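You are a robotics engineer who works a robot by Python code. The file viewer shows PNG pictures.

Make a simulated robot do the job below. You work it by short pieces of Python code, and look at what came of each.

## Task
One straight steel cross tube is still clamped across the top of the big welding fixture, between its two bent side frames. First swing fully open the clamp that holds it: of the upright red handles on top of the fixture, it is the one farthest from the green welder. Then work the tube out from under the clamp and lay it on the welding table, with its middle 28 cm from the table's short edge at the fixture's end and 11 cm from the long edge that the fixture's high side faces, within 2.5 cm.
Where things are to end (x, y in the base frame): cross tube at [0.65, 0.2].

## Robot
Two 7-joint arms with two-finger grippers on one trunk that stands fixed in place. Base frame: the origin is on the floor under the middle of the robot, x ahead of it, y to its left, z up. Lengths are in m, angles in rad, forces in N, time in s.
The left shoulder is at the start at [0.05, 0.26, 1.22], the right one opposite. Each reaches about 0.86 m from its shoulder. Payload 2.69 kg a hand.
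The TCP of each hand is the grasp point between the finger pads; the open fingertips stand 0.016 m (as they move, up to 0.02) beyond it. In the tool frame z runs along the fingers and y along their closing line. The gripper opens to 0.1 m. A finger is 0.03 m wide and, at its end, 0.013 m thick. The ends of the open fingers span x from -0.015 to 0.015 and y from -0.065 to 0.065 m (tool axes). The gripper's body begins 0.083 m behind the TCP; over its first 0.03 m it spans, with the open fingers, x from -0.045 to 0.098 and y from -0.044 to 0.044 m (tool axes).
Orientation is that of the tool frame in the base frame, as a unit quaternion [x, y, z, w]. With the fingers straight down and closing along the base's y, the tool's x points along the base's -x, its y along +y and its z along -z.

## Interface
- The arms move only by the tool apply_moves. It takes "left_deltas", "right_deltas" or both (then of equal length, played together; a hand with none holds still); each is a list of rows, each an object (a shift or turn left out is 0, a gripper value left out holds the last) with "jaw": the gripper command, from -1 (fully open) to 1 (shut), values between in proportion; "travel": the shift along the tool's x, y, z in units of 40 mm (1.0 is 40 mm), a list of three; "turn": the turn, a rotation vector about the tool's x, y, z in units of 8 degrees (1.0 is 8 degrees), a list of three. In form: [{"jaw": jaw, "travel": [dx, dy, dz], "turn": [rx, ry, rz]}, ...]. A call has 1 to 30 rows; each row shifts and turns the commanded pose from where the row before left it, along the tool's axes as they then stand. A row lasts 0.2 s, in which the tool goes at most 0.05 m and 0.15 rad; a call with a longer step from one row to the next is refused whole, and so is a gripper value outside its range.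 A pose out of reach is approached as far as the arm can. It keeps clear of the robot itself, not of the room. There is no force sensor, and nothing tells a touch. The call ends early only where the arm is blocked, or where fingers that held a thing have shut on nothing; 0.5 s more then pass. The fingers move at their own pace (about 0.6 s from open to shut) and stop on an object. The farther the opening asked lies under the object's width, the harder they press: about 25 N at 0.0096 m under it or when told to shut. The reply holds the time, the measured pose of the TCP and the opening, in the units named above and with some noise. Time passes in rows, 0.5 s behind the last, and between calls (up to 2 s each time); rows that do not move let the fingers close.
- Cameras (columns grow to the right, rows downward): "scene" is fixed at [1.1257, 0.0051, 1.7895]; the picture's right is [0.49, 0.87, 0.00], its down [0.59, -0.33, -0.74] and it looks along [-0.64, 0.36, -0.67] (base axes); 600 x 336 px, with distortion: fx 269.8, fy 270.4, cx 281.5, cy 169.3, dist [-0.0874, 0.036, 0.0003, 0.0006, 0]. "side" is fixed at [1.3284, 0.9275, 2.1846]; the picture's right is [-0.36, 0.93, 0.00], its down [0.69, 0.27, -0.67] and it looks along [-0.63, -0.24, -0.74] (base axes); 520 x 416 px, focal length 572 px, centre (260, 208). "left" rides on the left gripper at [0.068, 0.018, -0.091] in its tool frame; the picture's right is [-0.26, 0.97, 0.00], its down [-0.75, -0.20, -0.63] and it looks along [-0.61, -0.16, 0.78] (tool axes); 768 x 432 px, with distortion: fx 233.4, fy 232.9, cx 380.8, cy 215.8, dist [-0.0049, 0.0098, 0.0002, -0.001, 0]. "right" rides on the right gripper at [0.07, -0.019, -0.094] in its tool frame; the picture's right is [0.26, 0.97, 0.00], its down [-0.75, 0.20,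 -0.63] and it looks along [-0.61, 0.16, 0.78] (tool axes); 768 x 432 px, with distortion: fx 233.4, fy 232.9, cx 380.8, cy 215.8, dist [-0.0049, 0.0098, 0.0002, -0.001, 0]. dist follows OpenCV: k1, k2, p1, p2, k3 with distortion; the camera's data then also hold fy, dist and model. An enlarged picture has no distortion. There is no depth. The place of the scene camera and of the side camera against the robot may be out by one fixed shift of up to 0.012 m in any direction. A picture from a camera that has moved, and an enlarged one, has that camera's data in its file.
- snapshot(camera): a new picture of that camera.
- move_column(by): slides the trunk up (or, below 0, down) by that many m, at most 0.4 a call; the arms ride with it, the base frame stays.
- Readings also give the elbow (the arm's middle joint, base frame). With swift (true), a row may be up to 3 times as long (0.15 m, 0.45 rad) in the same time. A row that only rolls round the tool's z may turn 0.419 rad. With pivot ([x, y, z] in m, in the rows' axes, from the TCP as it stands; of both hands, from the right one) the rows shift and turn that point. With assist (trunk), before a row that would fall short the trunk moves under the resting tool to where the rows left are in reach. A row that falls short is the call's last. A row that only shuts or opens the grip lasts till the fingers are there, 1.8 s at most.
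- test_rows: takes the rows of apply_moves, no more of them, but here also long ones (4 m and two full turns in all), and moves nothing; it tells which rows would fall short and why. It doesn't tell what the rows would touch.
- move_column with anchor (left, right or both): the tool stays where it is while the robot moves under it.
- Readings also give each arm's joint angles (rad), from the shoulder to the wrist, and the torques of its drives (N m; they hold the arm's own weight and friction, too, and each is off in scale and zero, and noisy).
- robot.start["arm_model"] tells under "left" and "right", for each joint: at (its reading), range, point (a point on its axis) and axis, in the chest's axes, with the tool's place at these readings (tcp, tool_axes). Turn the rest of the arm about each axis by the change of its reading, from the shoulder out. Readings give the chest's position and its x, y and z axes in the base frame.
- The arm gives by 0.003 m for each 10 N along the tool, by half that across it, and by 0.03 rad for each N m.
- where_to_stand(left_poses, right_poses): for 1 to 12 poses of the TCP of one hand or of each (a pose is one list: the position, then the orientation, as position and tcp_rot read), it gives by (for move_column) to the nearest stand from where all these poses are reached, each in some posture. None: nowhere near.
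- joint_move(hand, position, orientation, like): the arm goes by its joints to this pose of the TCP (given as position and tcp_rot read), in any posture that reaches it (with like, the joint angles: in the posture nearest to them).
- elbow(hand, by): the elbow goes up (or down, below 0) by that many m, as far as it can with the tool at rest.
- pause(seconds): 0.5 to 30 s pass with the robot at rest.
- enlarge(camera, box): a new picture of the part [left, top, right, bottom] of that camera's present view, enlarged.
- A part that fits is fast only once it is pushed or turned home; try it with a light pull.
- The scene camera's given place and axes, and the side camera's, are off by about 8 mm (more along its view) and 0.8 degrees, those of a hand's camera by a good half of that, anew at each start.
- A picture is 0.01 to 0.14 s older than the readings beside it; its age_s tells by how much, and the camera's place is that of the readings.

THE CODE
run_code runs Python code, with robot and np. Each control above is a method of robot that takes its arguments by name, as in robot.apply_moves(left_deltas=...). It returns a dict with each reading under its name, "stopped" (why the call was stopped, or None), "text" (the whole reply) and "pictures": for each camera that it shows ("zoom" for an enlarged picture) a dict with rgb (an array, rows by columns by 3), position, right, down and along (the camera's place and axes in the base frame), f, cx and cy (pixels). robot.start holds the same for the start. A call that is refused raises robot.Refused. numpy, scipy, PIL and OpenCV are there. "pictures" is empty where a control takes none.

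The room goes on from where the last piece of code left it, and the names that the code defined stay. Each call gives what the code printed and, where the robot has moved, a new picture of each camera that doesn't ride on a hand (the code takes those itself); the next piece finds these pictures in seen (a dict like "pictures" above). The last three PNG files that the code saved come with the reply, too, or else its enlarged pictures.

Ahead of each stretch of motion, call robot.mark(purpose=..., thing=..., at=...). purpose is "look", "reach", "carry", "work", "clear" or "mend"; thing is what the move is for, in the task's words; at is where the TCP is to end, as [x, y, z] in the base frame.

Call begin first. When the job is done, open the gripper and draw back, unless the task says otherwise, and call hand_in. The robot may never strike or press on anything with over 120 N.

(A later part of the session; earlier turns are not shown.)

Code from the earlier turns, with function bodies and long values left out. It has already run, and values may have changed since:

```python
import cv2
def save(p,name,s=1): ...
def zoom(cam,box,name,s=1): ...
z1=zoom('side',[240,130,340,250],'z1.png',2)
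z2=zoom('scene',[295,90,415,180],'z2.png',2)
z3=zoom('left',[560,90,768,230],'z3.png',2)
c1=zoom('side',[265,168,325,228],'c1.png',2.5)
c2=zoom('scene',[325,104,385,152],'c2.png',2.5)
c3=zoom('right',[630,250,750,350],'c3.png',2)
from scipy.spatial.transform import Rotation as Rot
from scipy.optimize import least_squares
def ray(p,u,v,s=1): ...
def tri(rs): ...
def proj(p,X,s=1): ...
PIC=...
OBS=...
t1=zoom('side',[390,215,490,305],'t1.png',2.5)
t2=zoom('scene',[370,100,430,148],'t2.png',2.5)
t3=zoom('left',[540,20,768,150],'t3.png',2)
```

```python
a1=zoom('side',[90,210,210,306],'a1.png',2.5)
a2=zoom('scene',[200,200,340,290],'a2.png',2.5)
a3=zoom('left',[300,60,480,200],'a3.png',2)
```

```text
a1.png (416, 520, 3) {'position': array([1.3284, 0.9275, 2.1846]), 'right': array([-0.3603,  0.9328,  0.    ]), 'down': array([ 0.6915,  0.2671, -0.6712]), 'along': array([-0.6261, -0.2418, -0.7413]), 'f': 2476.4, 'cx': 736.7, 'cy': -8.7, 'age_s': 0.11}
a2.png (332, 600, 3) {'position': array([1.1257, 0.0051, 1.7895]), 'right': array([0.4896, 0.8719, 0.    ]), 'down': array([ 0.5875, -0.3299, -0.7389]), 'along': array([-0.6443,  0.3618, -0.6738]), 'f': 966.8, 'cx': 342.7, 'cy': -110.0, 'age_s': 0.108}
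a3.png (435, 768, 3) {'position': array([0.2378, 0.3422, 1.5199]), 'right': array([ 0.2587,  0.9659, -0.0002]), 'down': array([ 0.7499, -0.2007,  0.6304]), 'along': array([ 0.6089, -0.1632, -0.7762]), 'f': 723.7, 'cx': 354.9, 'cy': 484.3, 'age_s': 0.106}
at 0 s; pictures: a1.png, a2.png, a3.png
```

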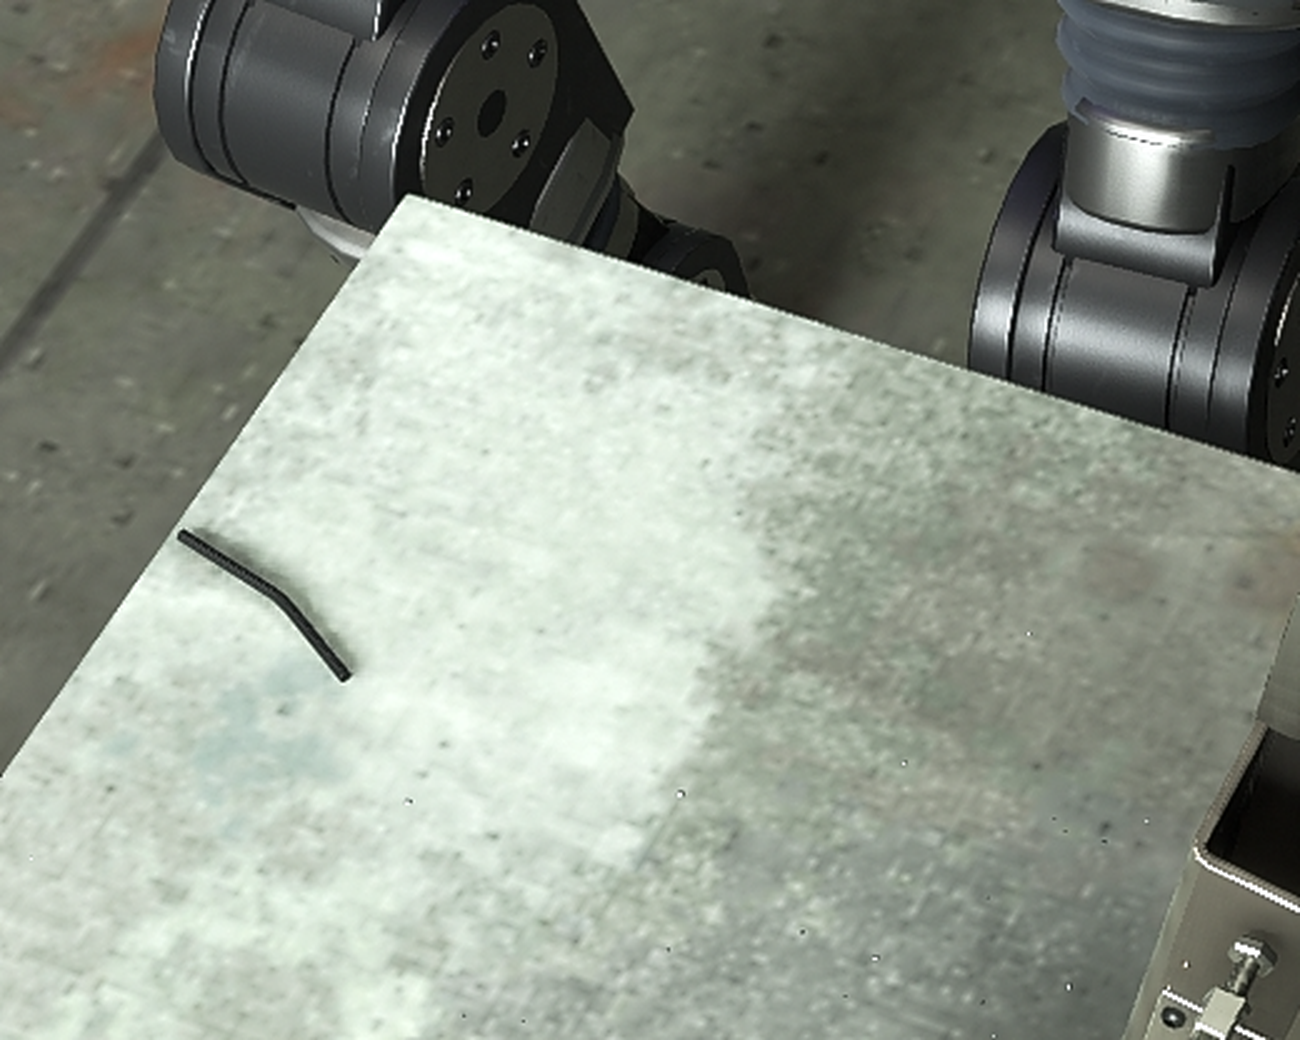

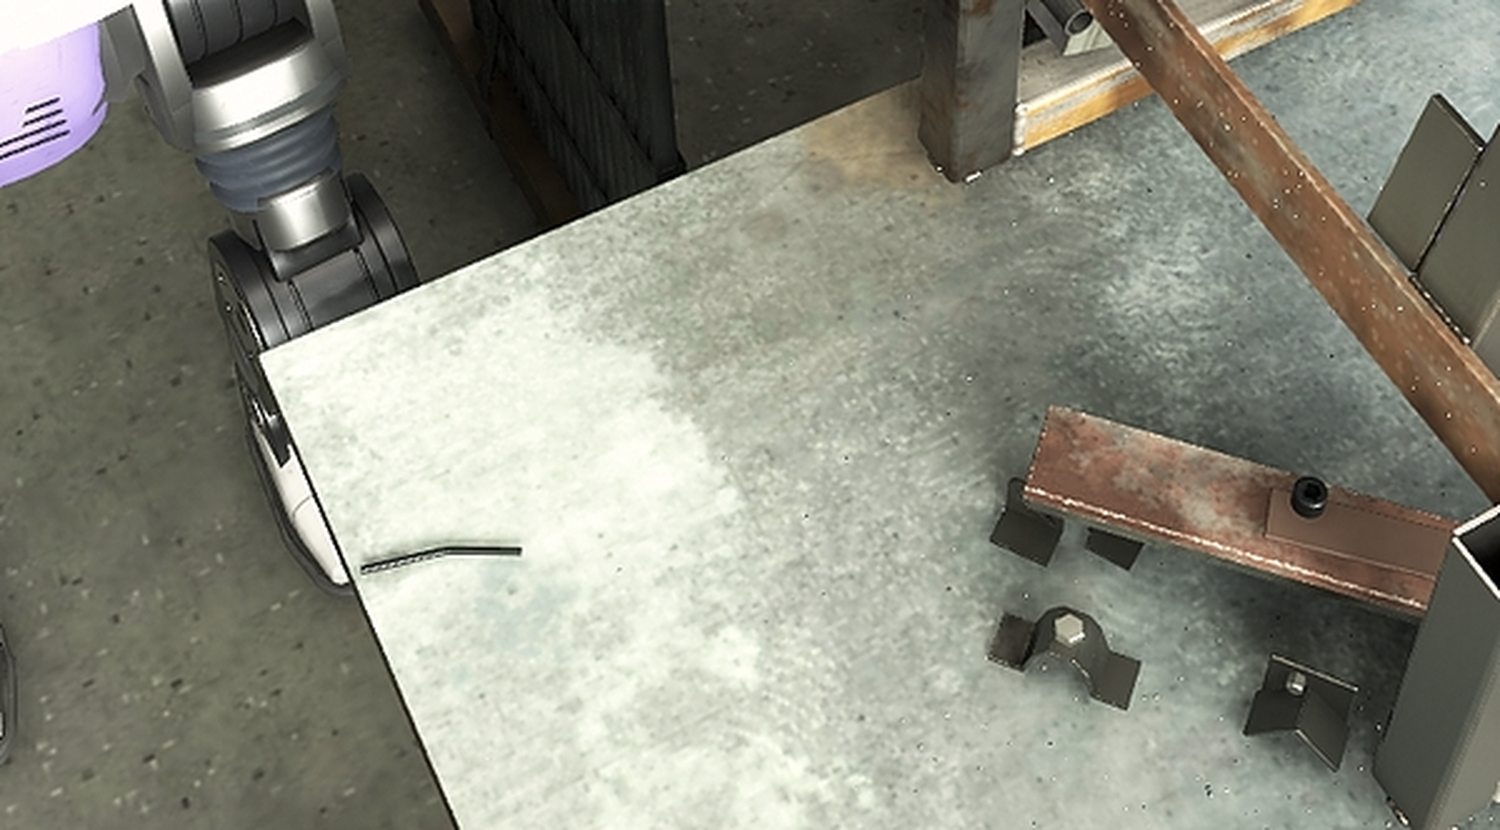

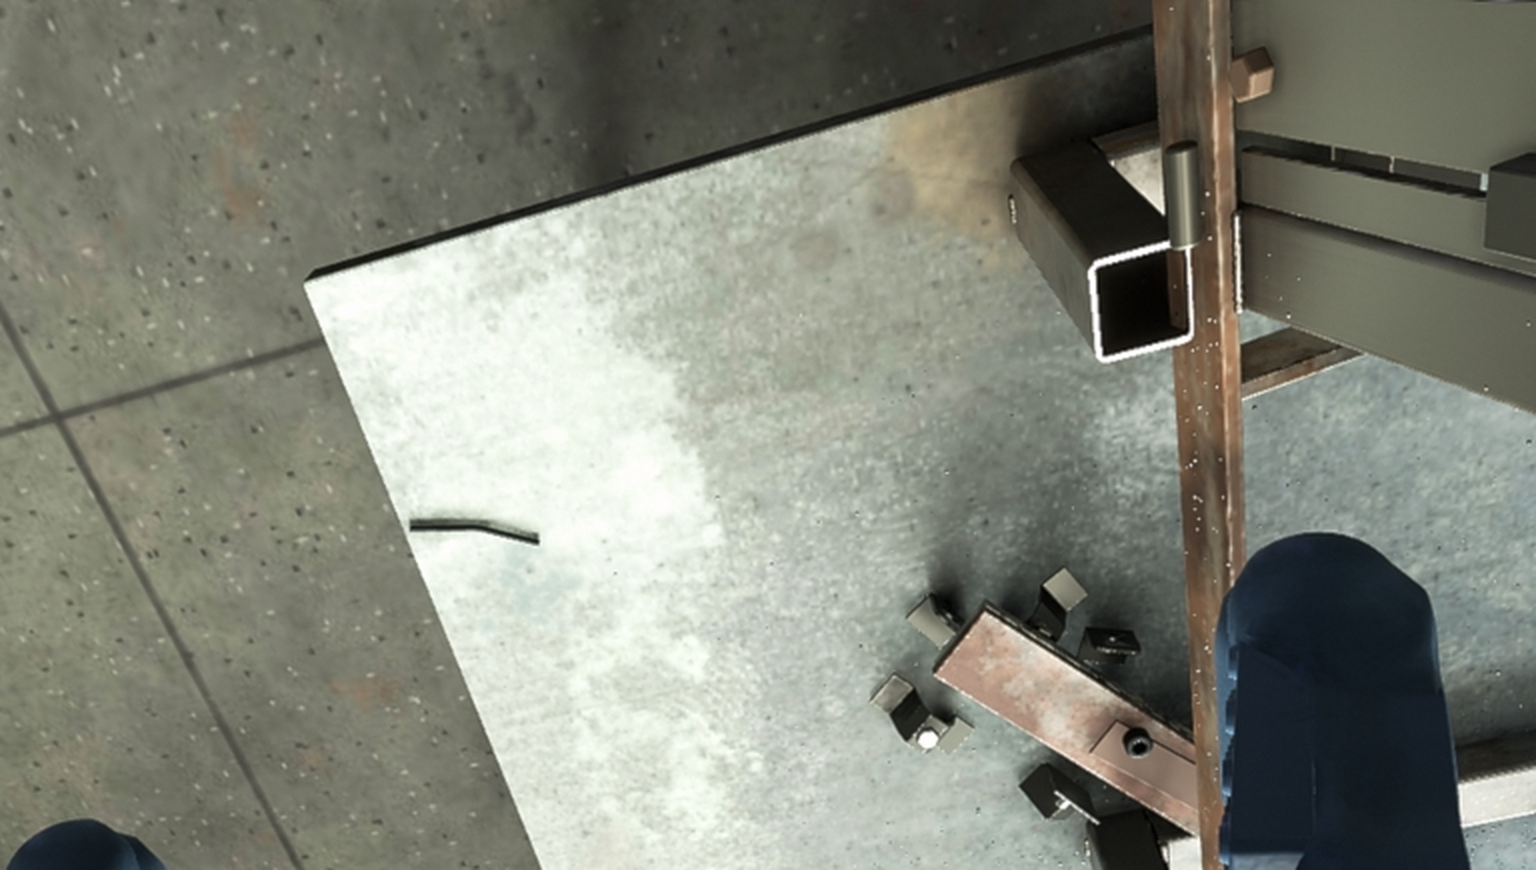

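```python
a4=zoom('right',[370,80,590,230],'a4.png',2)
f1=zoom('side',[130,0,230,80],'f1.png',2.5)
f2=zoom('scene',[205,20,295,90],'f2.png',2.5)
```

```text
a4.png (435, 768, 3) {'position': array([0.2358, 0.0175, 1.4621]), 'right': array([-0.2583,  0.966 , -0.0001]), 'down': array([0.75  , 0.2006, 0.6302]), 'along': array([ 0.6089,  0.1626, -0.7764]), 'f': 675.2, 'cx': 96.9, 'cy': 393.8, 'age_s': 0.11}
f1.png (416, 520, 3) {'position': array([1.3284, 0.9275, 2.1846]), 'right': array([-0.3603,  0.9328,  0.    ]), 'down': array([ 0.6915,  0.2671, -0.6712]), 'along': array([-0.6261, -0.2418, -0.7413]), 'f': 2971.7, 'cx': 676.0, 'cy': 1081.6, 'age_s': 0.11}
f2.png (332, 600, 3) {'position': array([1.1257, 0.0051, 1.7895]), 'right': array([0.4896, 0.8719, 0.    ]), 'down': array([ 0.5875, -0.3299, -0.7389]), 'along': array([-0.6443,  0.3618, -0.6738]), 'f': 1210.2, 'cx': 446.1, 'cy': 689.3, 'age_s': 0.108}
at 0 s; pictures: a4.png, f1.png, f2.png
```

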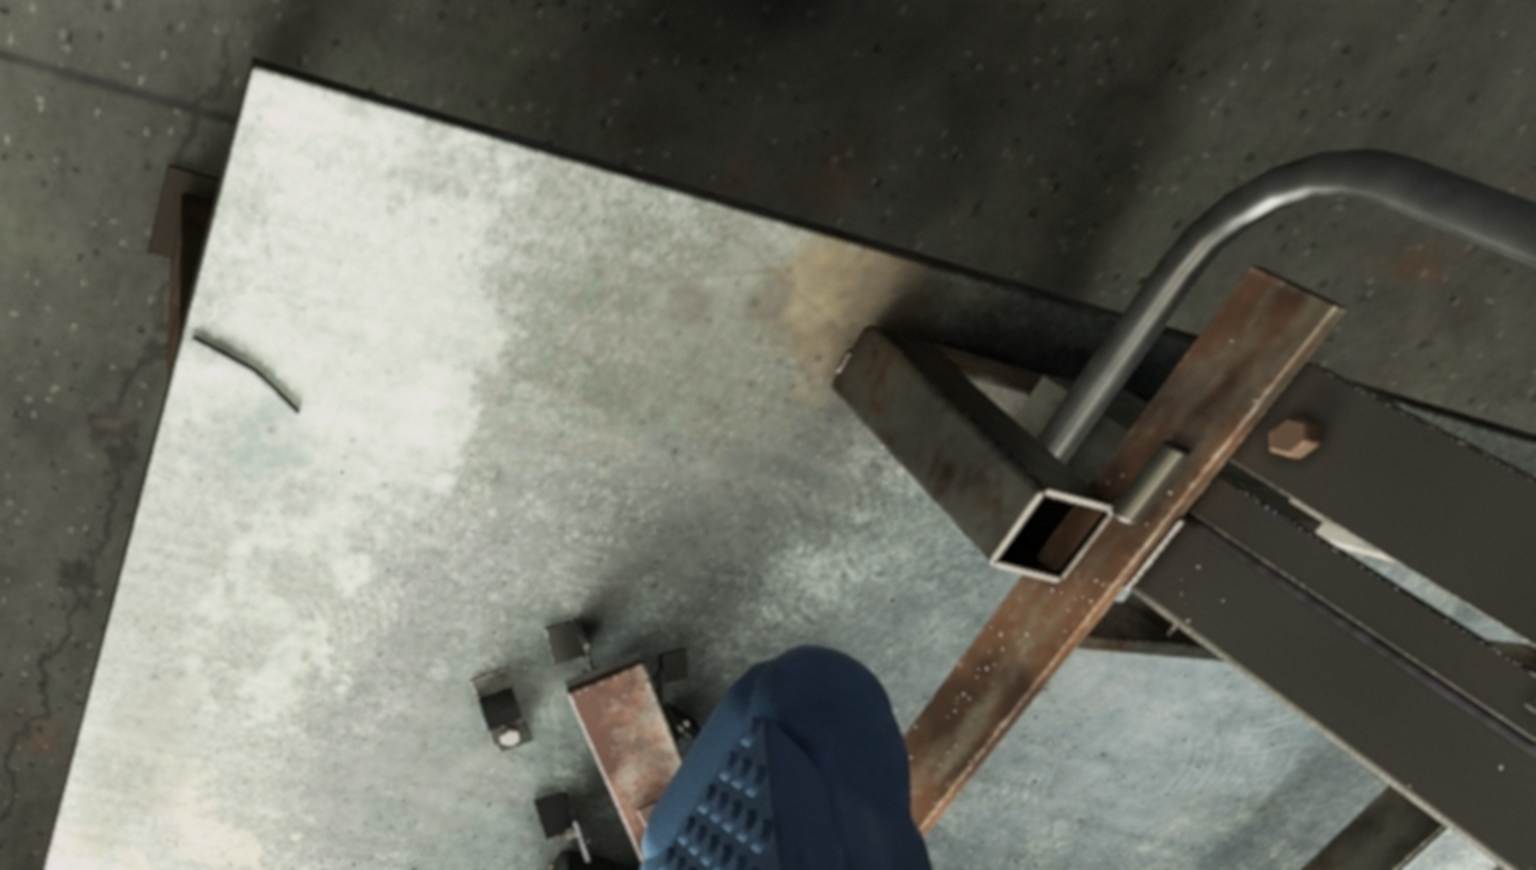

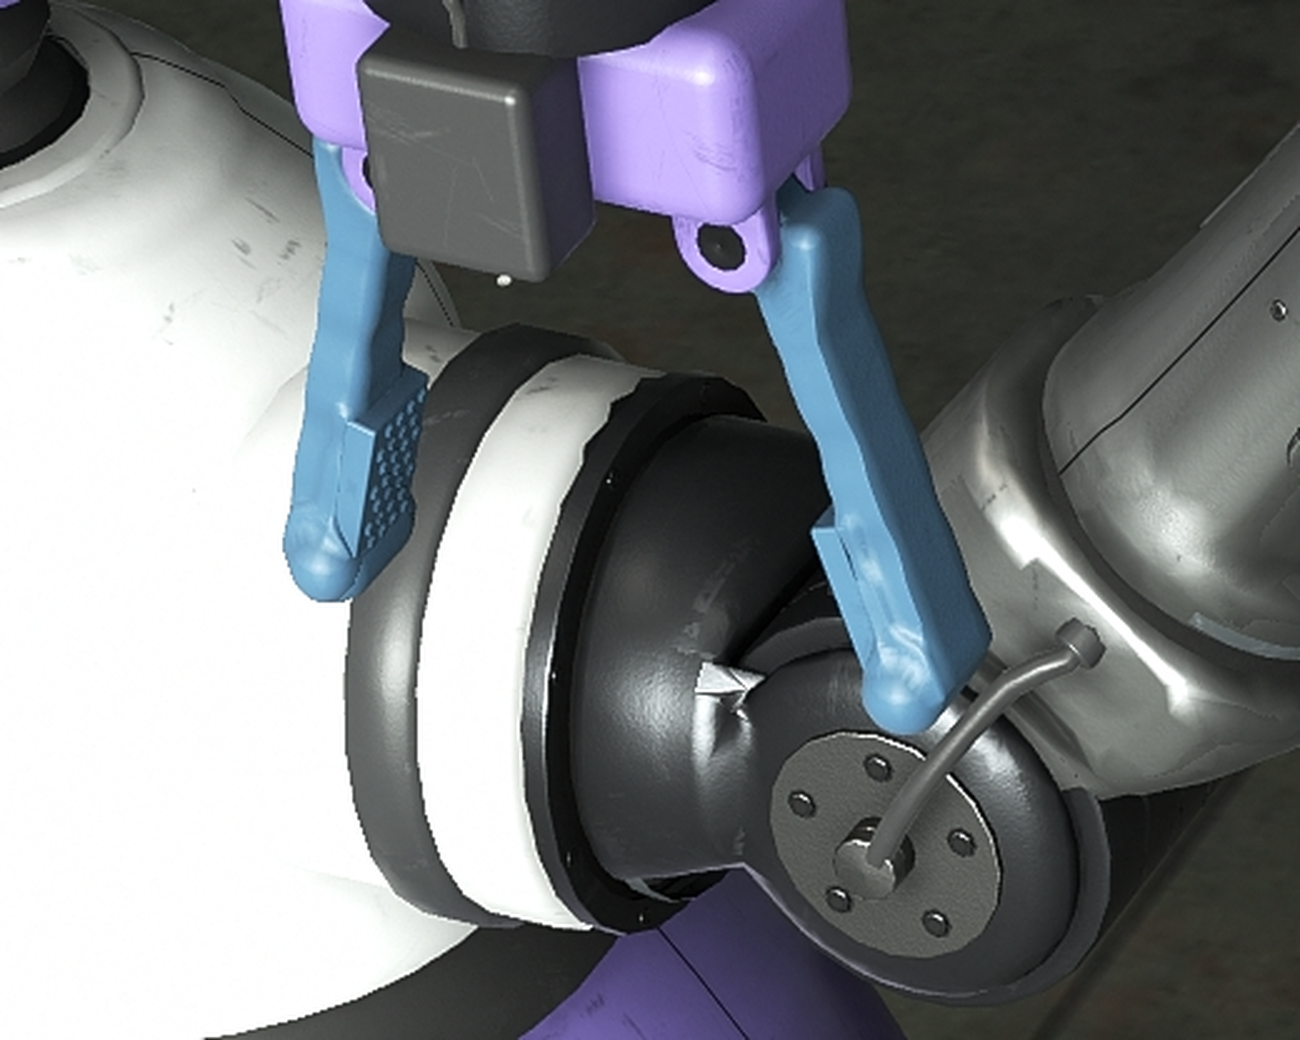

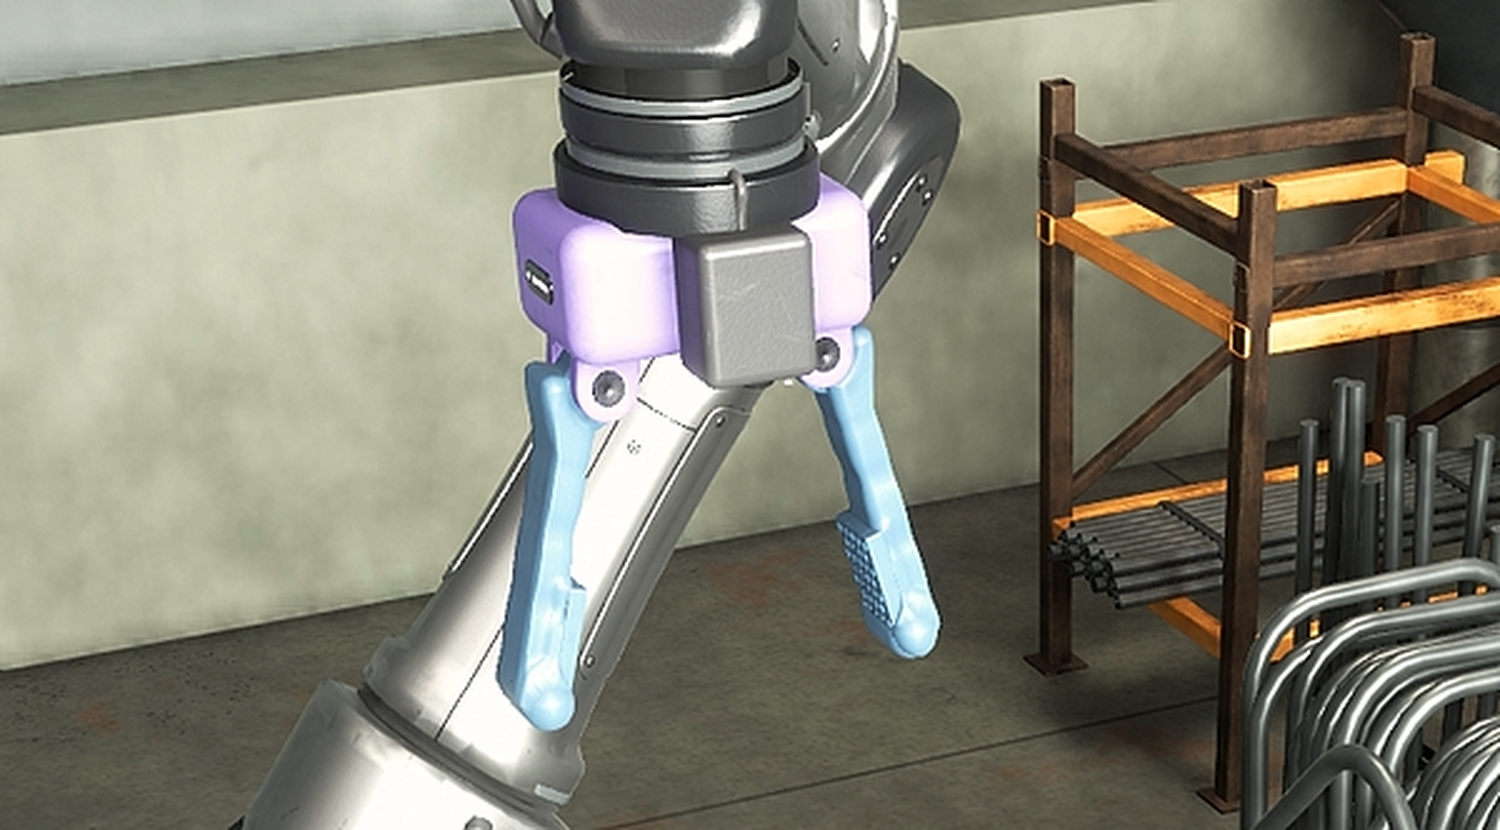

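```python
f3=zoom('side',[30,0,130,80],'f3.png',2.5)
f4=zoom('scene',[115,55,205,125],'f4.png',2.5)
a5=zoom('side',[100,296,250,416],'a5.png',2.5)
```

```text
f3.png (416, 520, 3) {'position': array([1.3284, 0.9275, 2.1846]), 'right': array([-0.3603,  0.9328,  0.    ]), 'down': array([ 0.6915,  0.2671, -0.6712]), 'along': array([-0.6261, -0.2418, -0.7413]), 'f': 2971.7, 'cx': 1196.0, 'cy': 1081.6, 'age_s': 0.11}
f4.png (332, 600, 3) {'position': array([1.1257, 0.0051, 1.7895]), 'right': array([0.4896, 0.8719, 0.    ]), 'down': array([ 0.5875, -0.3299, -0.7389]), 'along': array([-0.6443,  0.3618, -0.6738]), 'f': 1205.8, 'cx': 860.6, 'cy': 531.4, 'age_s': 0.108}
a5.png (416, 520, 3) {'position': array([1.3284, 0.9275, 2.1846]), 'right': array([-0.3603,  0.9328,  0.    ]), 'down': array([ 0.6915,  0.2671, -0.6712]), 'along': array([-0.6261, -0.2418, -0.7413]), 'f': 1981.1, 'cx': 554.7, 'cy': -305.1, 'age_s': 0.11}
at 0 s; pictures: f3.png, f4.png, a5.png
```

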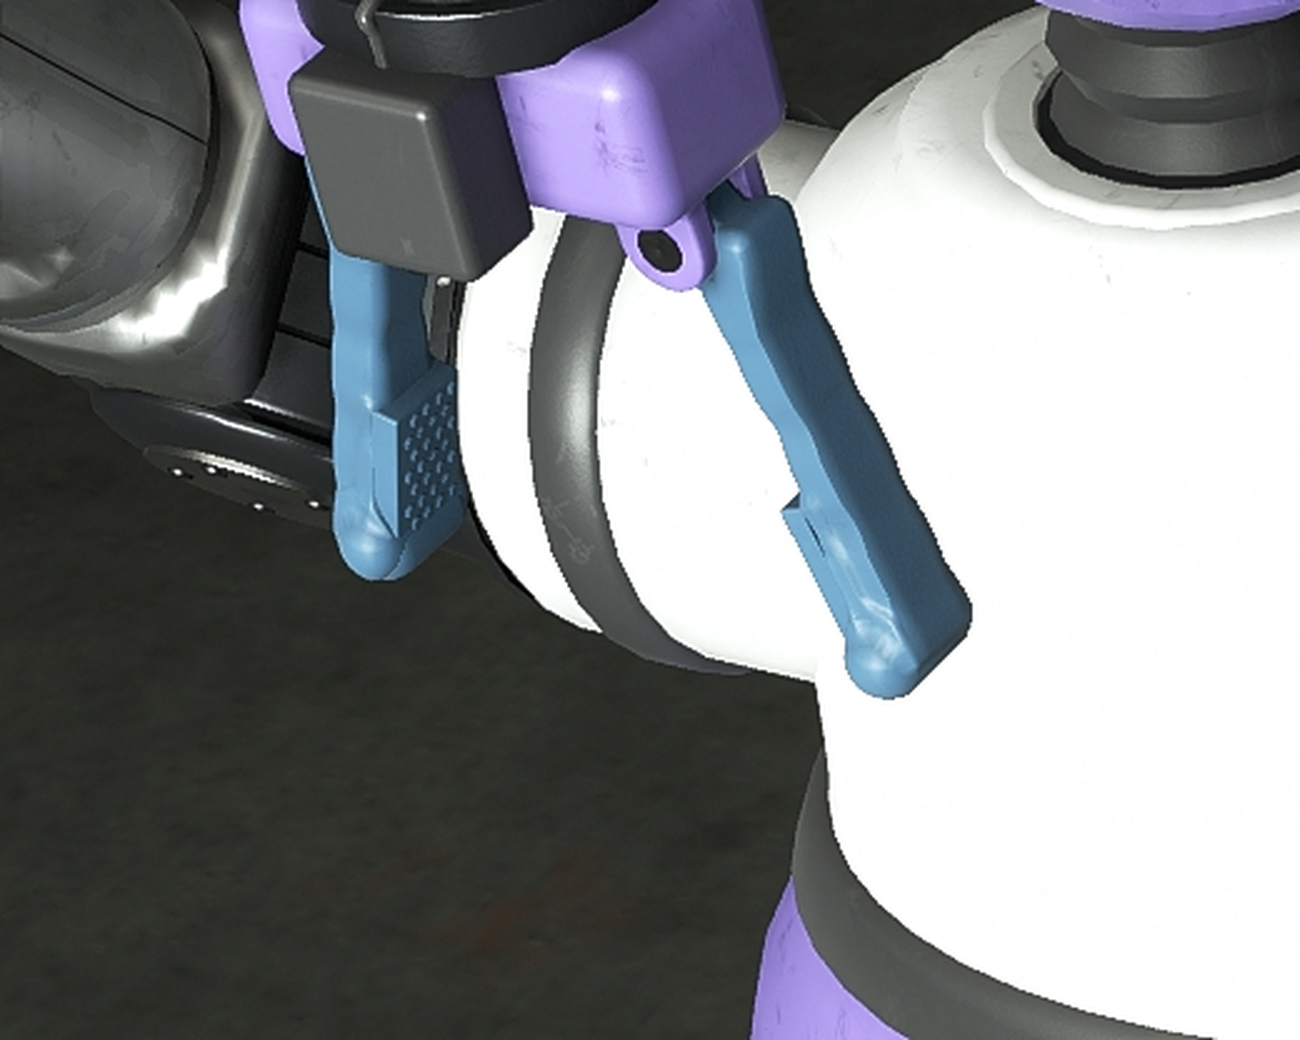

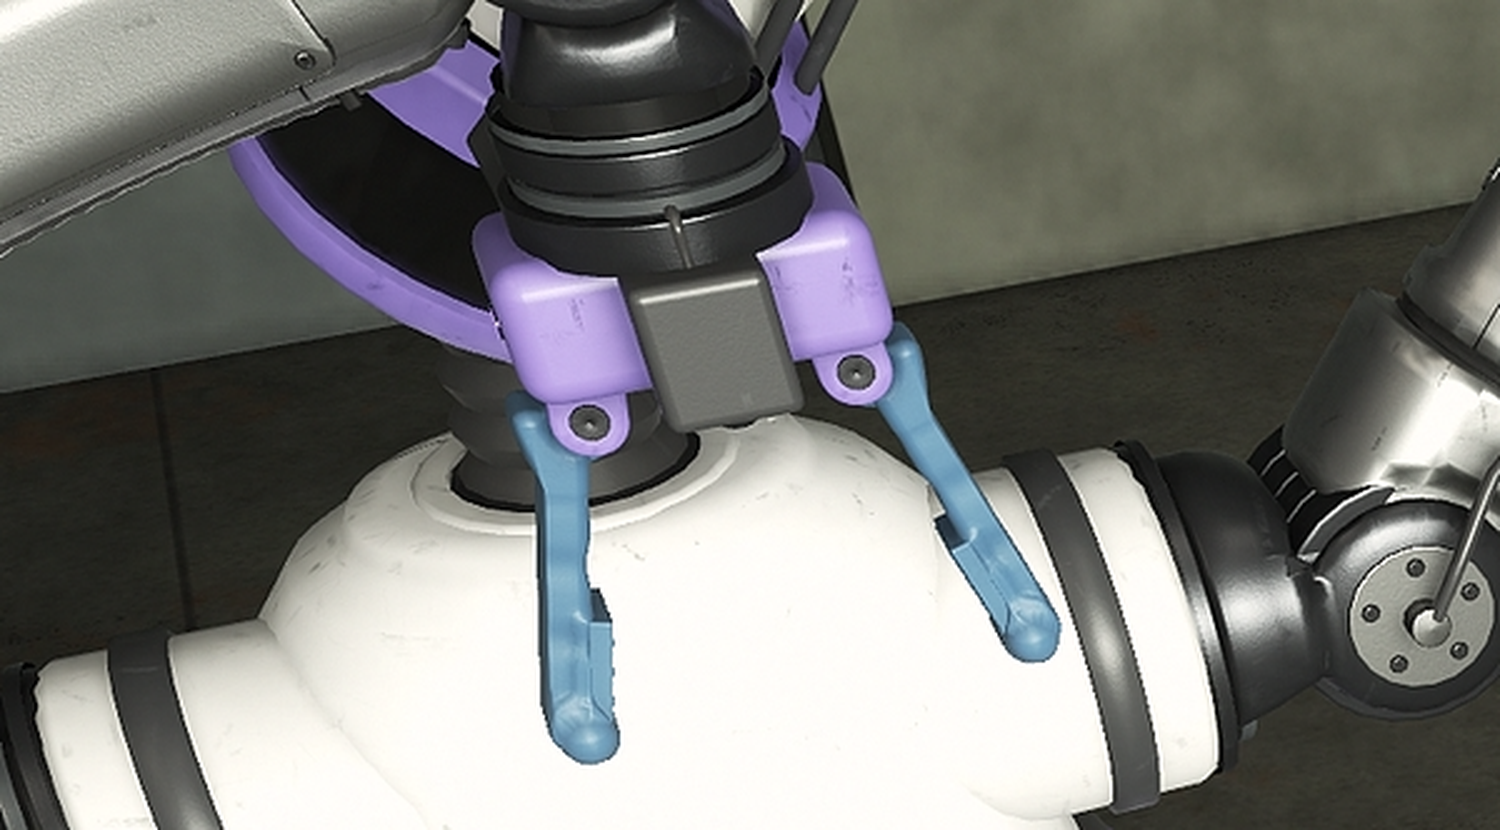

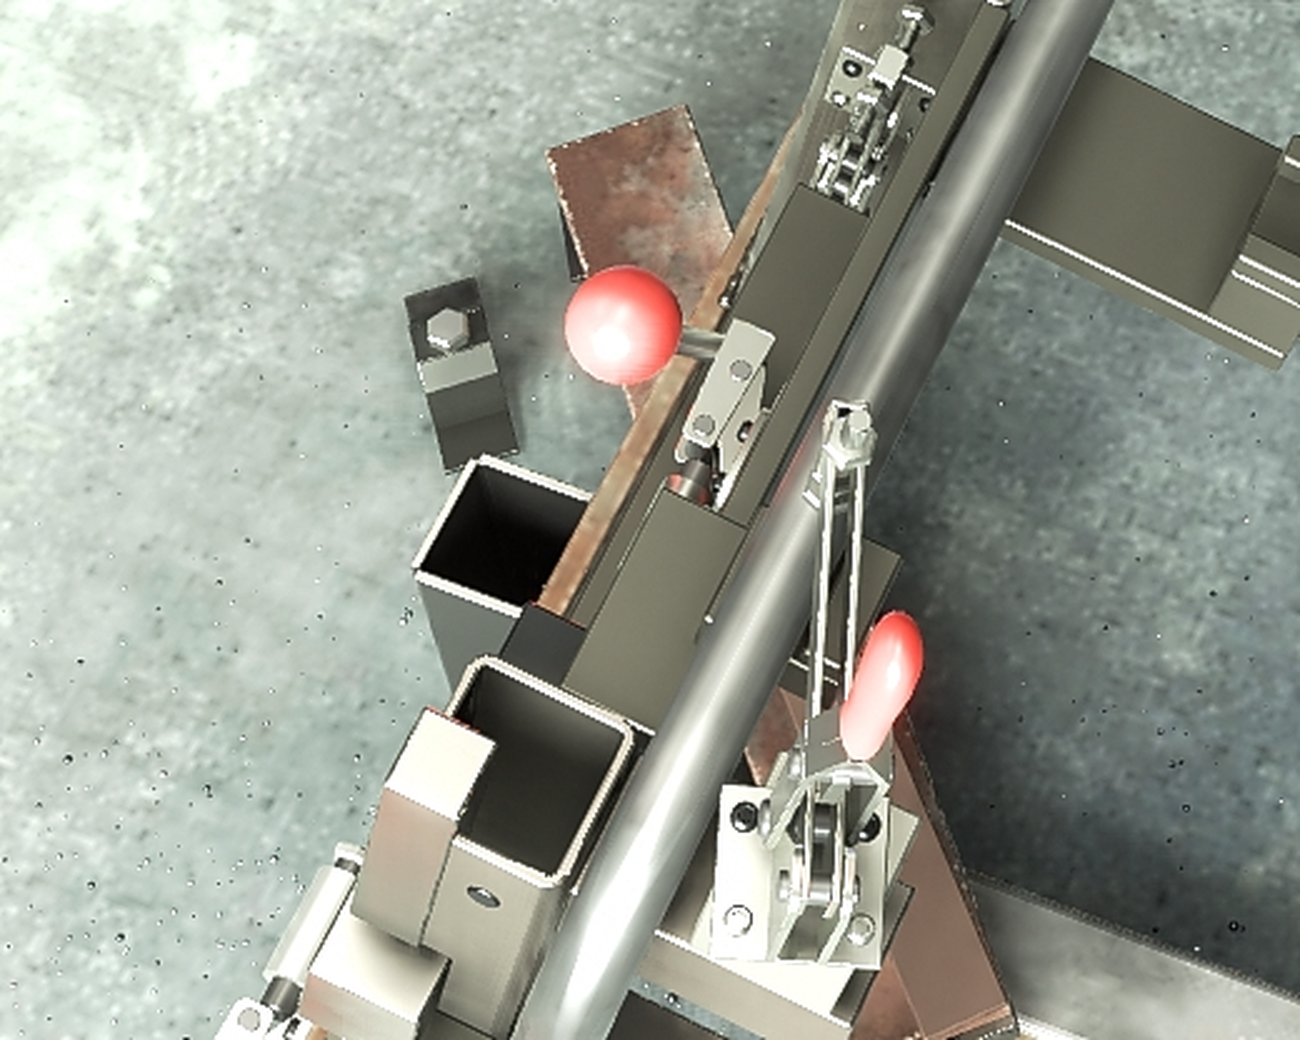

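```python
S=robot.start
def Tof(r,h): return np.array(r[h+'_position']),Rot.from_quat(r[h+'_tcp_rot']).as_matrix()
PIC.update({'t1':(t1,2.5,'side'),'t2':(t2,2.5,'scene'),'t3':(t3,2,'left'),'a1':(a1,2.5,'side'),'a2':(a2,2.5,'scene'),'a3':(a3,2,'left'),'a4':(a4,2,'right'),'a5':(a5,2.5,'side'),
'f1':(f1,2.5,'side'),'f2':(f2,2.5,'scene'),'f3':(f3,2.5,'side'),'f4':(f4,2.5,'scene'),'L0':(S['pictures']['left'],2,'left'),'R0':(S['pictures']['right'],2.5,'right')})
OBS.update({'corner':[('a1',408,194),('a2',260,354),('a3',305,284),('a4',253,67)],
'w1':[('a1',181,536),('a2',362,569),('a3',411,525),('a4',195,336)],
'w2':[('a1',346,678),('a2',521,551),('a3',539,540),('a4',298,410)],
'hex':[('a5',447,328),('a2',1069,626),('a3',928,739),('a4',510,738)],
'r1':[('a5',547,151),('a2',1024,491),('a3',935,675),('a4',569,691)],
'r2':[('a5',686,105),('a2',1050,406),('a3',984,609),('a4',640,664)],
'tbar':[('z1',531,133),('c2',347,38),('z3',992,177),('t3',984,642),('c3',1497,365)],
'blk1':[('z1',388,128),('c2',180,133),('z3',631,254),('t3',594,726),('c3',1191,293)],
'blk2':[('z1',421,109),('c2',187,95),('z3',716,201),('t3',690,667)],
'tb2':[('t1',1023,331),('t2',831,190)],
'piv2':[('t1',1018,512),('t2',825,333)],
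'k1':[('t1',809,298),('t2',726,244)],
'k2':[('t1',799,534),('t2',678,454)],
'k3':[('t1',685,481),('t2',624,456)],
'k4':[('t1',833,173),('t2',636,191)],
'sq1':[('a3',1103,359),('a4',993,564)],
'fl':[('a3',57,417),('R0',702,175)],
})
TOOL={ # name: (hand, param, signs)
'lp+f':('left',0,(-1,1),[('f1',719,246),('f2',825,354)]),'lp-f':('left',0,(-1,-1),[('f2',608,388)]),
'rp+f':('right',0,(-1,1),[('f3',658,250),('f4',856,372)]),'rp-f':('right',0,(-1,-1),[('f4',589,423)]),
'lp-b':('left',0,(1,-1),[('L0',513,690)]),'lp+b':('left',0,(1,1),[('L0',956,637)]),
'rp-b':('right',0,(1,-1),[('R0',618,866)]),'rp+b':('right',0,(1,1),[('R0',1300,933)]),
'lc-':('left',1,(-1,-1),[('f1',375,433),('f2',584,588)]),'lc+':('left',1,(-1,1),[('f1',812,528),('f2',867,535)]),
'rc-':('right',1,(-1,-1),[('f3',397,420),('f4',610,622)]),'rc+':('right',1,(-1,1),[('f3',782,512),('f4',952,549)])}
CAMS=['scene','side','left','right']
CORR={c:np.zeros(6) for c in CAMS}
def corr(p,cam,cv=None):
    cv=CORR[cam] if cv is None else cv
    R=np.array([p['right'],p['down'],p['along']]).T
    q=dict(p); R2=R@Rot.from_rotvec(cv[3:]).as_matrix()
    q['position']=np.array(p['position'])+R@cv[:3]; q['right'],q['down'],q['along']=R2.T
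    return q
def cray(n,u,v): p,s,c=PIC[n]; return ray(corr(p,c),u,v,s)
def cproj(n,X): p,s,c=PIC[n]; return proj(corr(p,c),X,s)
def ctri(*o): return tri([cray(*a) for a in o])
SOFT={'tip':4,'hb':4,'bs':2,'bb':2}
def BA(verbose=True):
    names=list(OBS); X0=[ctri(*OBS[k])[0] for k in names]
    x0=np.concatenate([np.concatenate([CORR[c] for c in CAMS]),[0.02,0.035,-0.075,0.012,0.042,-0.02],np.ravel(X0)])
    def res(x,rep=False):
        cv={c:x[6*i:6*i+6] for i,c in enumerate(CAMS)}; tp=x[24:30].reshape(2,3); X=x[30:].reshape(-1,3)
        Q={n:corr(p,c,cv[c]) for n,(p,s,c) in PIC.items()}
        out=[]
        def add(k,Xk,o,w=1):
            e=[]
            for n,u,v in o:
                p,s,c=PIC[n]; d=(Xk-Q[n]['position'])@Q[n]['along']
                sig=np.hypot(2.0,0.0005*p['f']*s/d)*w
                r=(proj(Q[n],Xk,s)-[u,v]); out.extend(r/sig); e.append(round(float(np.linalg.norm(r)*d/(p['f']*s)*1000),1))
            if rep: print(k,Xk,e)
        for k,Xk in zip(names,X):
            add(k,Xk,OBS[k],SOFT.get(k,1))
        out.append(X[names.index('fl')][2]/0.002)
        out.append((X[names.index('w1')][2]-0.002-X[names.index('corner')][2])/0.001)
        out.append((X[names.index('w2')][2]-0.002-X[names.index('corner')][2])/0.001)
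        for k,(h,i,sg,o) in TOOL.items():
            P,R=Tof(S,h); add(k,P+R@(tp[i]*[sg[0],sg[1],1]),o,1.5)
        for c in CAMS:
            st,sr=(0.009,0.01) if c in('scene','side') else (0.003,0.006)
            out.extend(cv[c][:3]/st); out.extend(cv[c][3:]/sr)
        return np.array(out)
    sol=least_squares(res,x0,loss='soft_l1',x_scale=0.01)
    res(sol.x,verbose)
    for i,c in enumerate(CAMS): CORR[c]=sol.x[6*i:6*i+6]; print(c,CORR[c])
    print(sol.x[24:30],sol.cost)
    cov=np.linalg.inv(sol.jac.T@sol.jac); sd=np.sqrt(np.diag(cov))[30:].reshape(-1,3); print('sd A',sd[0],'corner',sd[names.index('corner')])
    return dict(zip(names,sol.x[30:].reshape(-1,3)))
PT=BA()
```

```text
A [0.4818 0.6526 1.1678] [0.4, 0.5, 0.4]
B [0.4836 0.6642 1.2086] [0.2, 0.2, 0.2, 0.0]
C [0.5014 0.66   1.1848] [0.3, 0.1, 0.4, 0.6]
tip [0.4815 0.6933 1.2755] [1.6, 1.0, 1.3, 1.3]
hb [0.484  0.6803 1.2293] [0.4, 1.0, 0.4, 0.9]
bs [0.5008 0.6479 1.1628] [0.3, 0.5, 0.4]
bb [0.4792 0.6481 1.1628] [0.2, 0.4, 0.2]
sp [0.4432 0.6732 1.2022] [0.3, 0.6, 0.6]
corner [0.3708 0.0836 0.7151] [0.3, 0.2, 1.2, 0.5]
w1 [0.5083 0.0881 0.7171] [0.6, 0.1, 0.9, 1.3]
w2 [0.5352 0.1578 0.7169] [0.2, 0.0, 0.6, 0.3]
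hex [0.7044 0.3563 0.7481] [0.3, 0.6, 0.4, 0.4]
r1 [0.6472 0.366  0.7721] [0.4, 0.9, 1.2, 1.3]
r2 [0.6153 0.3999 0.7717] [0.5, 0.4, 0.6, 1.1]
tbar [0.3882 0.6385 1.2629] [0.8, 0.3, 0.2, 0.3, 0.1]
blk1 [0.3931 0.5898 1.2539] [0.2, 0.1, 0.9, 0.6, 0.1]
blk2 [0.3838 0.5983 1.2574] [0.2, 0.8, 0.5, 0.1]
tb2 [0.4106 1.0884 1.1374] [0.1, 0.1]
piv2 [0.4165 1.1008 1.0904] [0.1, 0.1]
k1 [0.4114 1.0484 1.131 ] [0.2, 0.3]
k2 [0.4082 1.0647 1.0548] [0.1, 0.1]
k3 [0.4084 1.0397 1.0616] [0.0, 0.0]
k4 [0.3775 1.0482 1.1312] [0.1, 0.1]
sq1 [0.4451 0.4513 0.916 ] [0.3, 0.4]
fl [ 0.55   -0.4542 -0.    ] [0.3, 1.1]
lp+f [0.3174 0.3564 1.5007] [0.3, 0.4]
lp-f [0.3174 0.2924 1.5007] [0.2]
rp+f [0.3171 0.0698 1.4412] [0.2, 0.2]
rp-f [0.317  0.0058 1.4412] [0.2]
lp-b [0.2926 0.2924 1.5007] [0.1]
lp+b [0.2926 0.3564 1.5007] [0.5]
rp-b [0.2923 0.0058 1.4412] [0.3]
rp+b [0.2924 0.0698 1.4412] [0.2]
lc- [0.3151 0.281  1.4475] [0.4, 0.6]
lc+ [0.3151 0.3678 1.4475] [0.2, 0.5]
rc- [ 0.3147 -0.0056  1.388 ] [0.1, 0.1]
rc+ [0.3149 0.0812 1.388 ] [0.7, 0.2]
scene [-0.004   0.0045  0.0059  0.0043  0.0014 -0.0158]
side [-0.0049  0.0115  0.0057 -0.0123  0.0003  0.0043]
left [ 0.0028 -0.     -0.0129 -0.0037 -0.0021 -0.0099]
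right [ 0.0016  0.0003  0.001  -0.0018 -0.0053  0.0035]
[ 0.0124  0.032  -0.0723  0.0101  0.0434 -0.0191] 19.816930407292283
sd A [0.0021 0.0014 0.003 ] corner [0.0031 0.0015 0.0039]
at 0 s; pictures: none, as the robot has not moved
```

```python
e1=zoom('side',[270,182,310,214],'e1.png',2.5)
e2=zoom('side',[408,250,458,290],'e2.png',2.5)
e3=zoom('scene',[384,122,414,142],'e3.png',2.5)
PIC.update({'e1':(e1,2.5,'side'),'e2':(e2,2.5,'side'),'e3':(e3,2.5,'scene')})
```

```text
e1.png (416, 520, 3) {'position': array([1.3284, 0.9275, 2.1846]), 'right': array([-0.3603,  0.9328,  0.    ]), 'down': array([ 0.6915,  0.2671, -0.6712]), 'along': array([-0.6261, -0.2418, -0.7413]), 'f': 7429.2, 'cx': -130.0, 'cy': 338.0, 'age_s': 0.11}
e2.png (416, 520, 3) {'position': array([1.3284, 0.9275, 2.1846]), 'right': array([-0.3603,  0.9328,  0.    ]), 'down': array([ 0.6915,  0.2671, -0.6712]), 'along': array([-0.6261, -0.2418, -0.7413]), 'f': 5943.3, 'cx': -1539.2, 'cy': -436.8, 'age_s': 0.11}
e3.png (332, 600, 3) {'position': array([1.1257, 0.0051, 1.7895]), 'right': array([0.4896, 0.8719, 0.    ]), 'down': array([ 0.5875, -0.3299, -0.7389]), 'along': array([-0.6443,  0.3618, -0.6738]), 'f': 3863.3, 'cx': -1412.0, 'cy': 709.0, 'age_s': 0.108}
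at 0 s; pictures: e1.png, e2.png, e3.png
```

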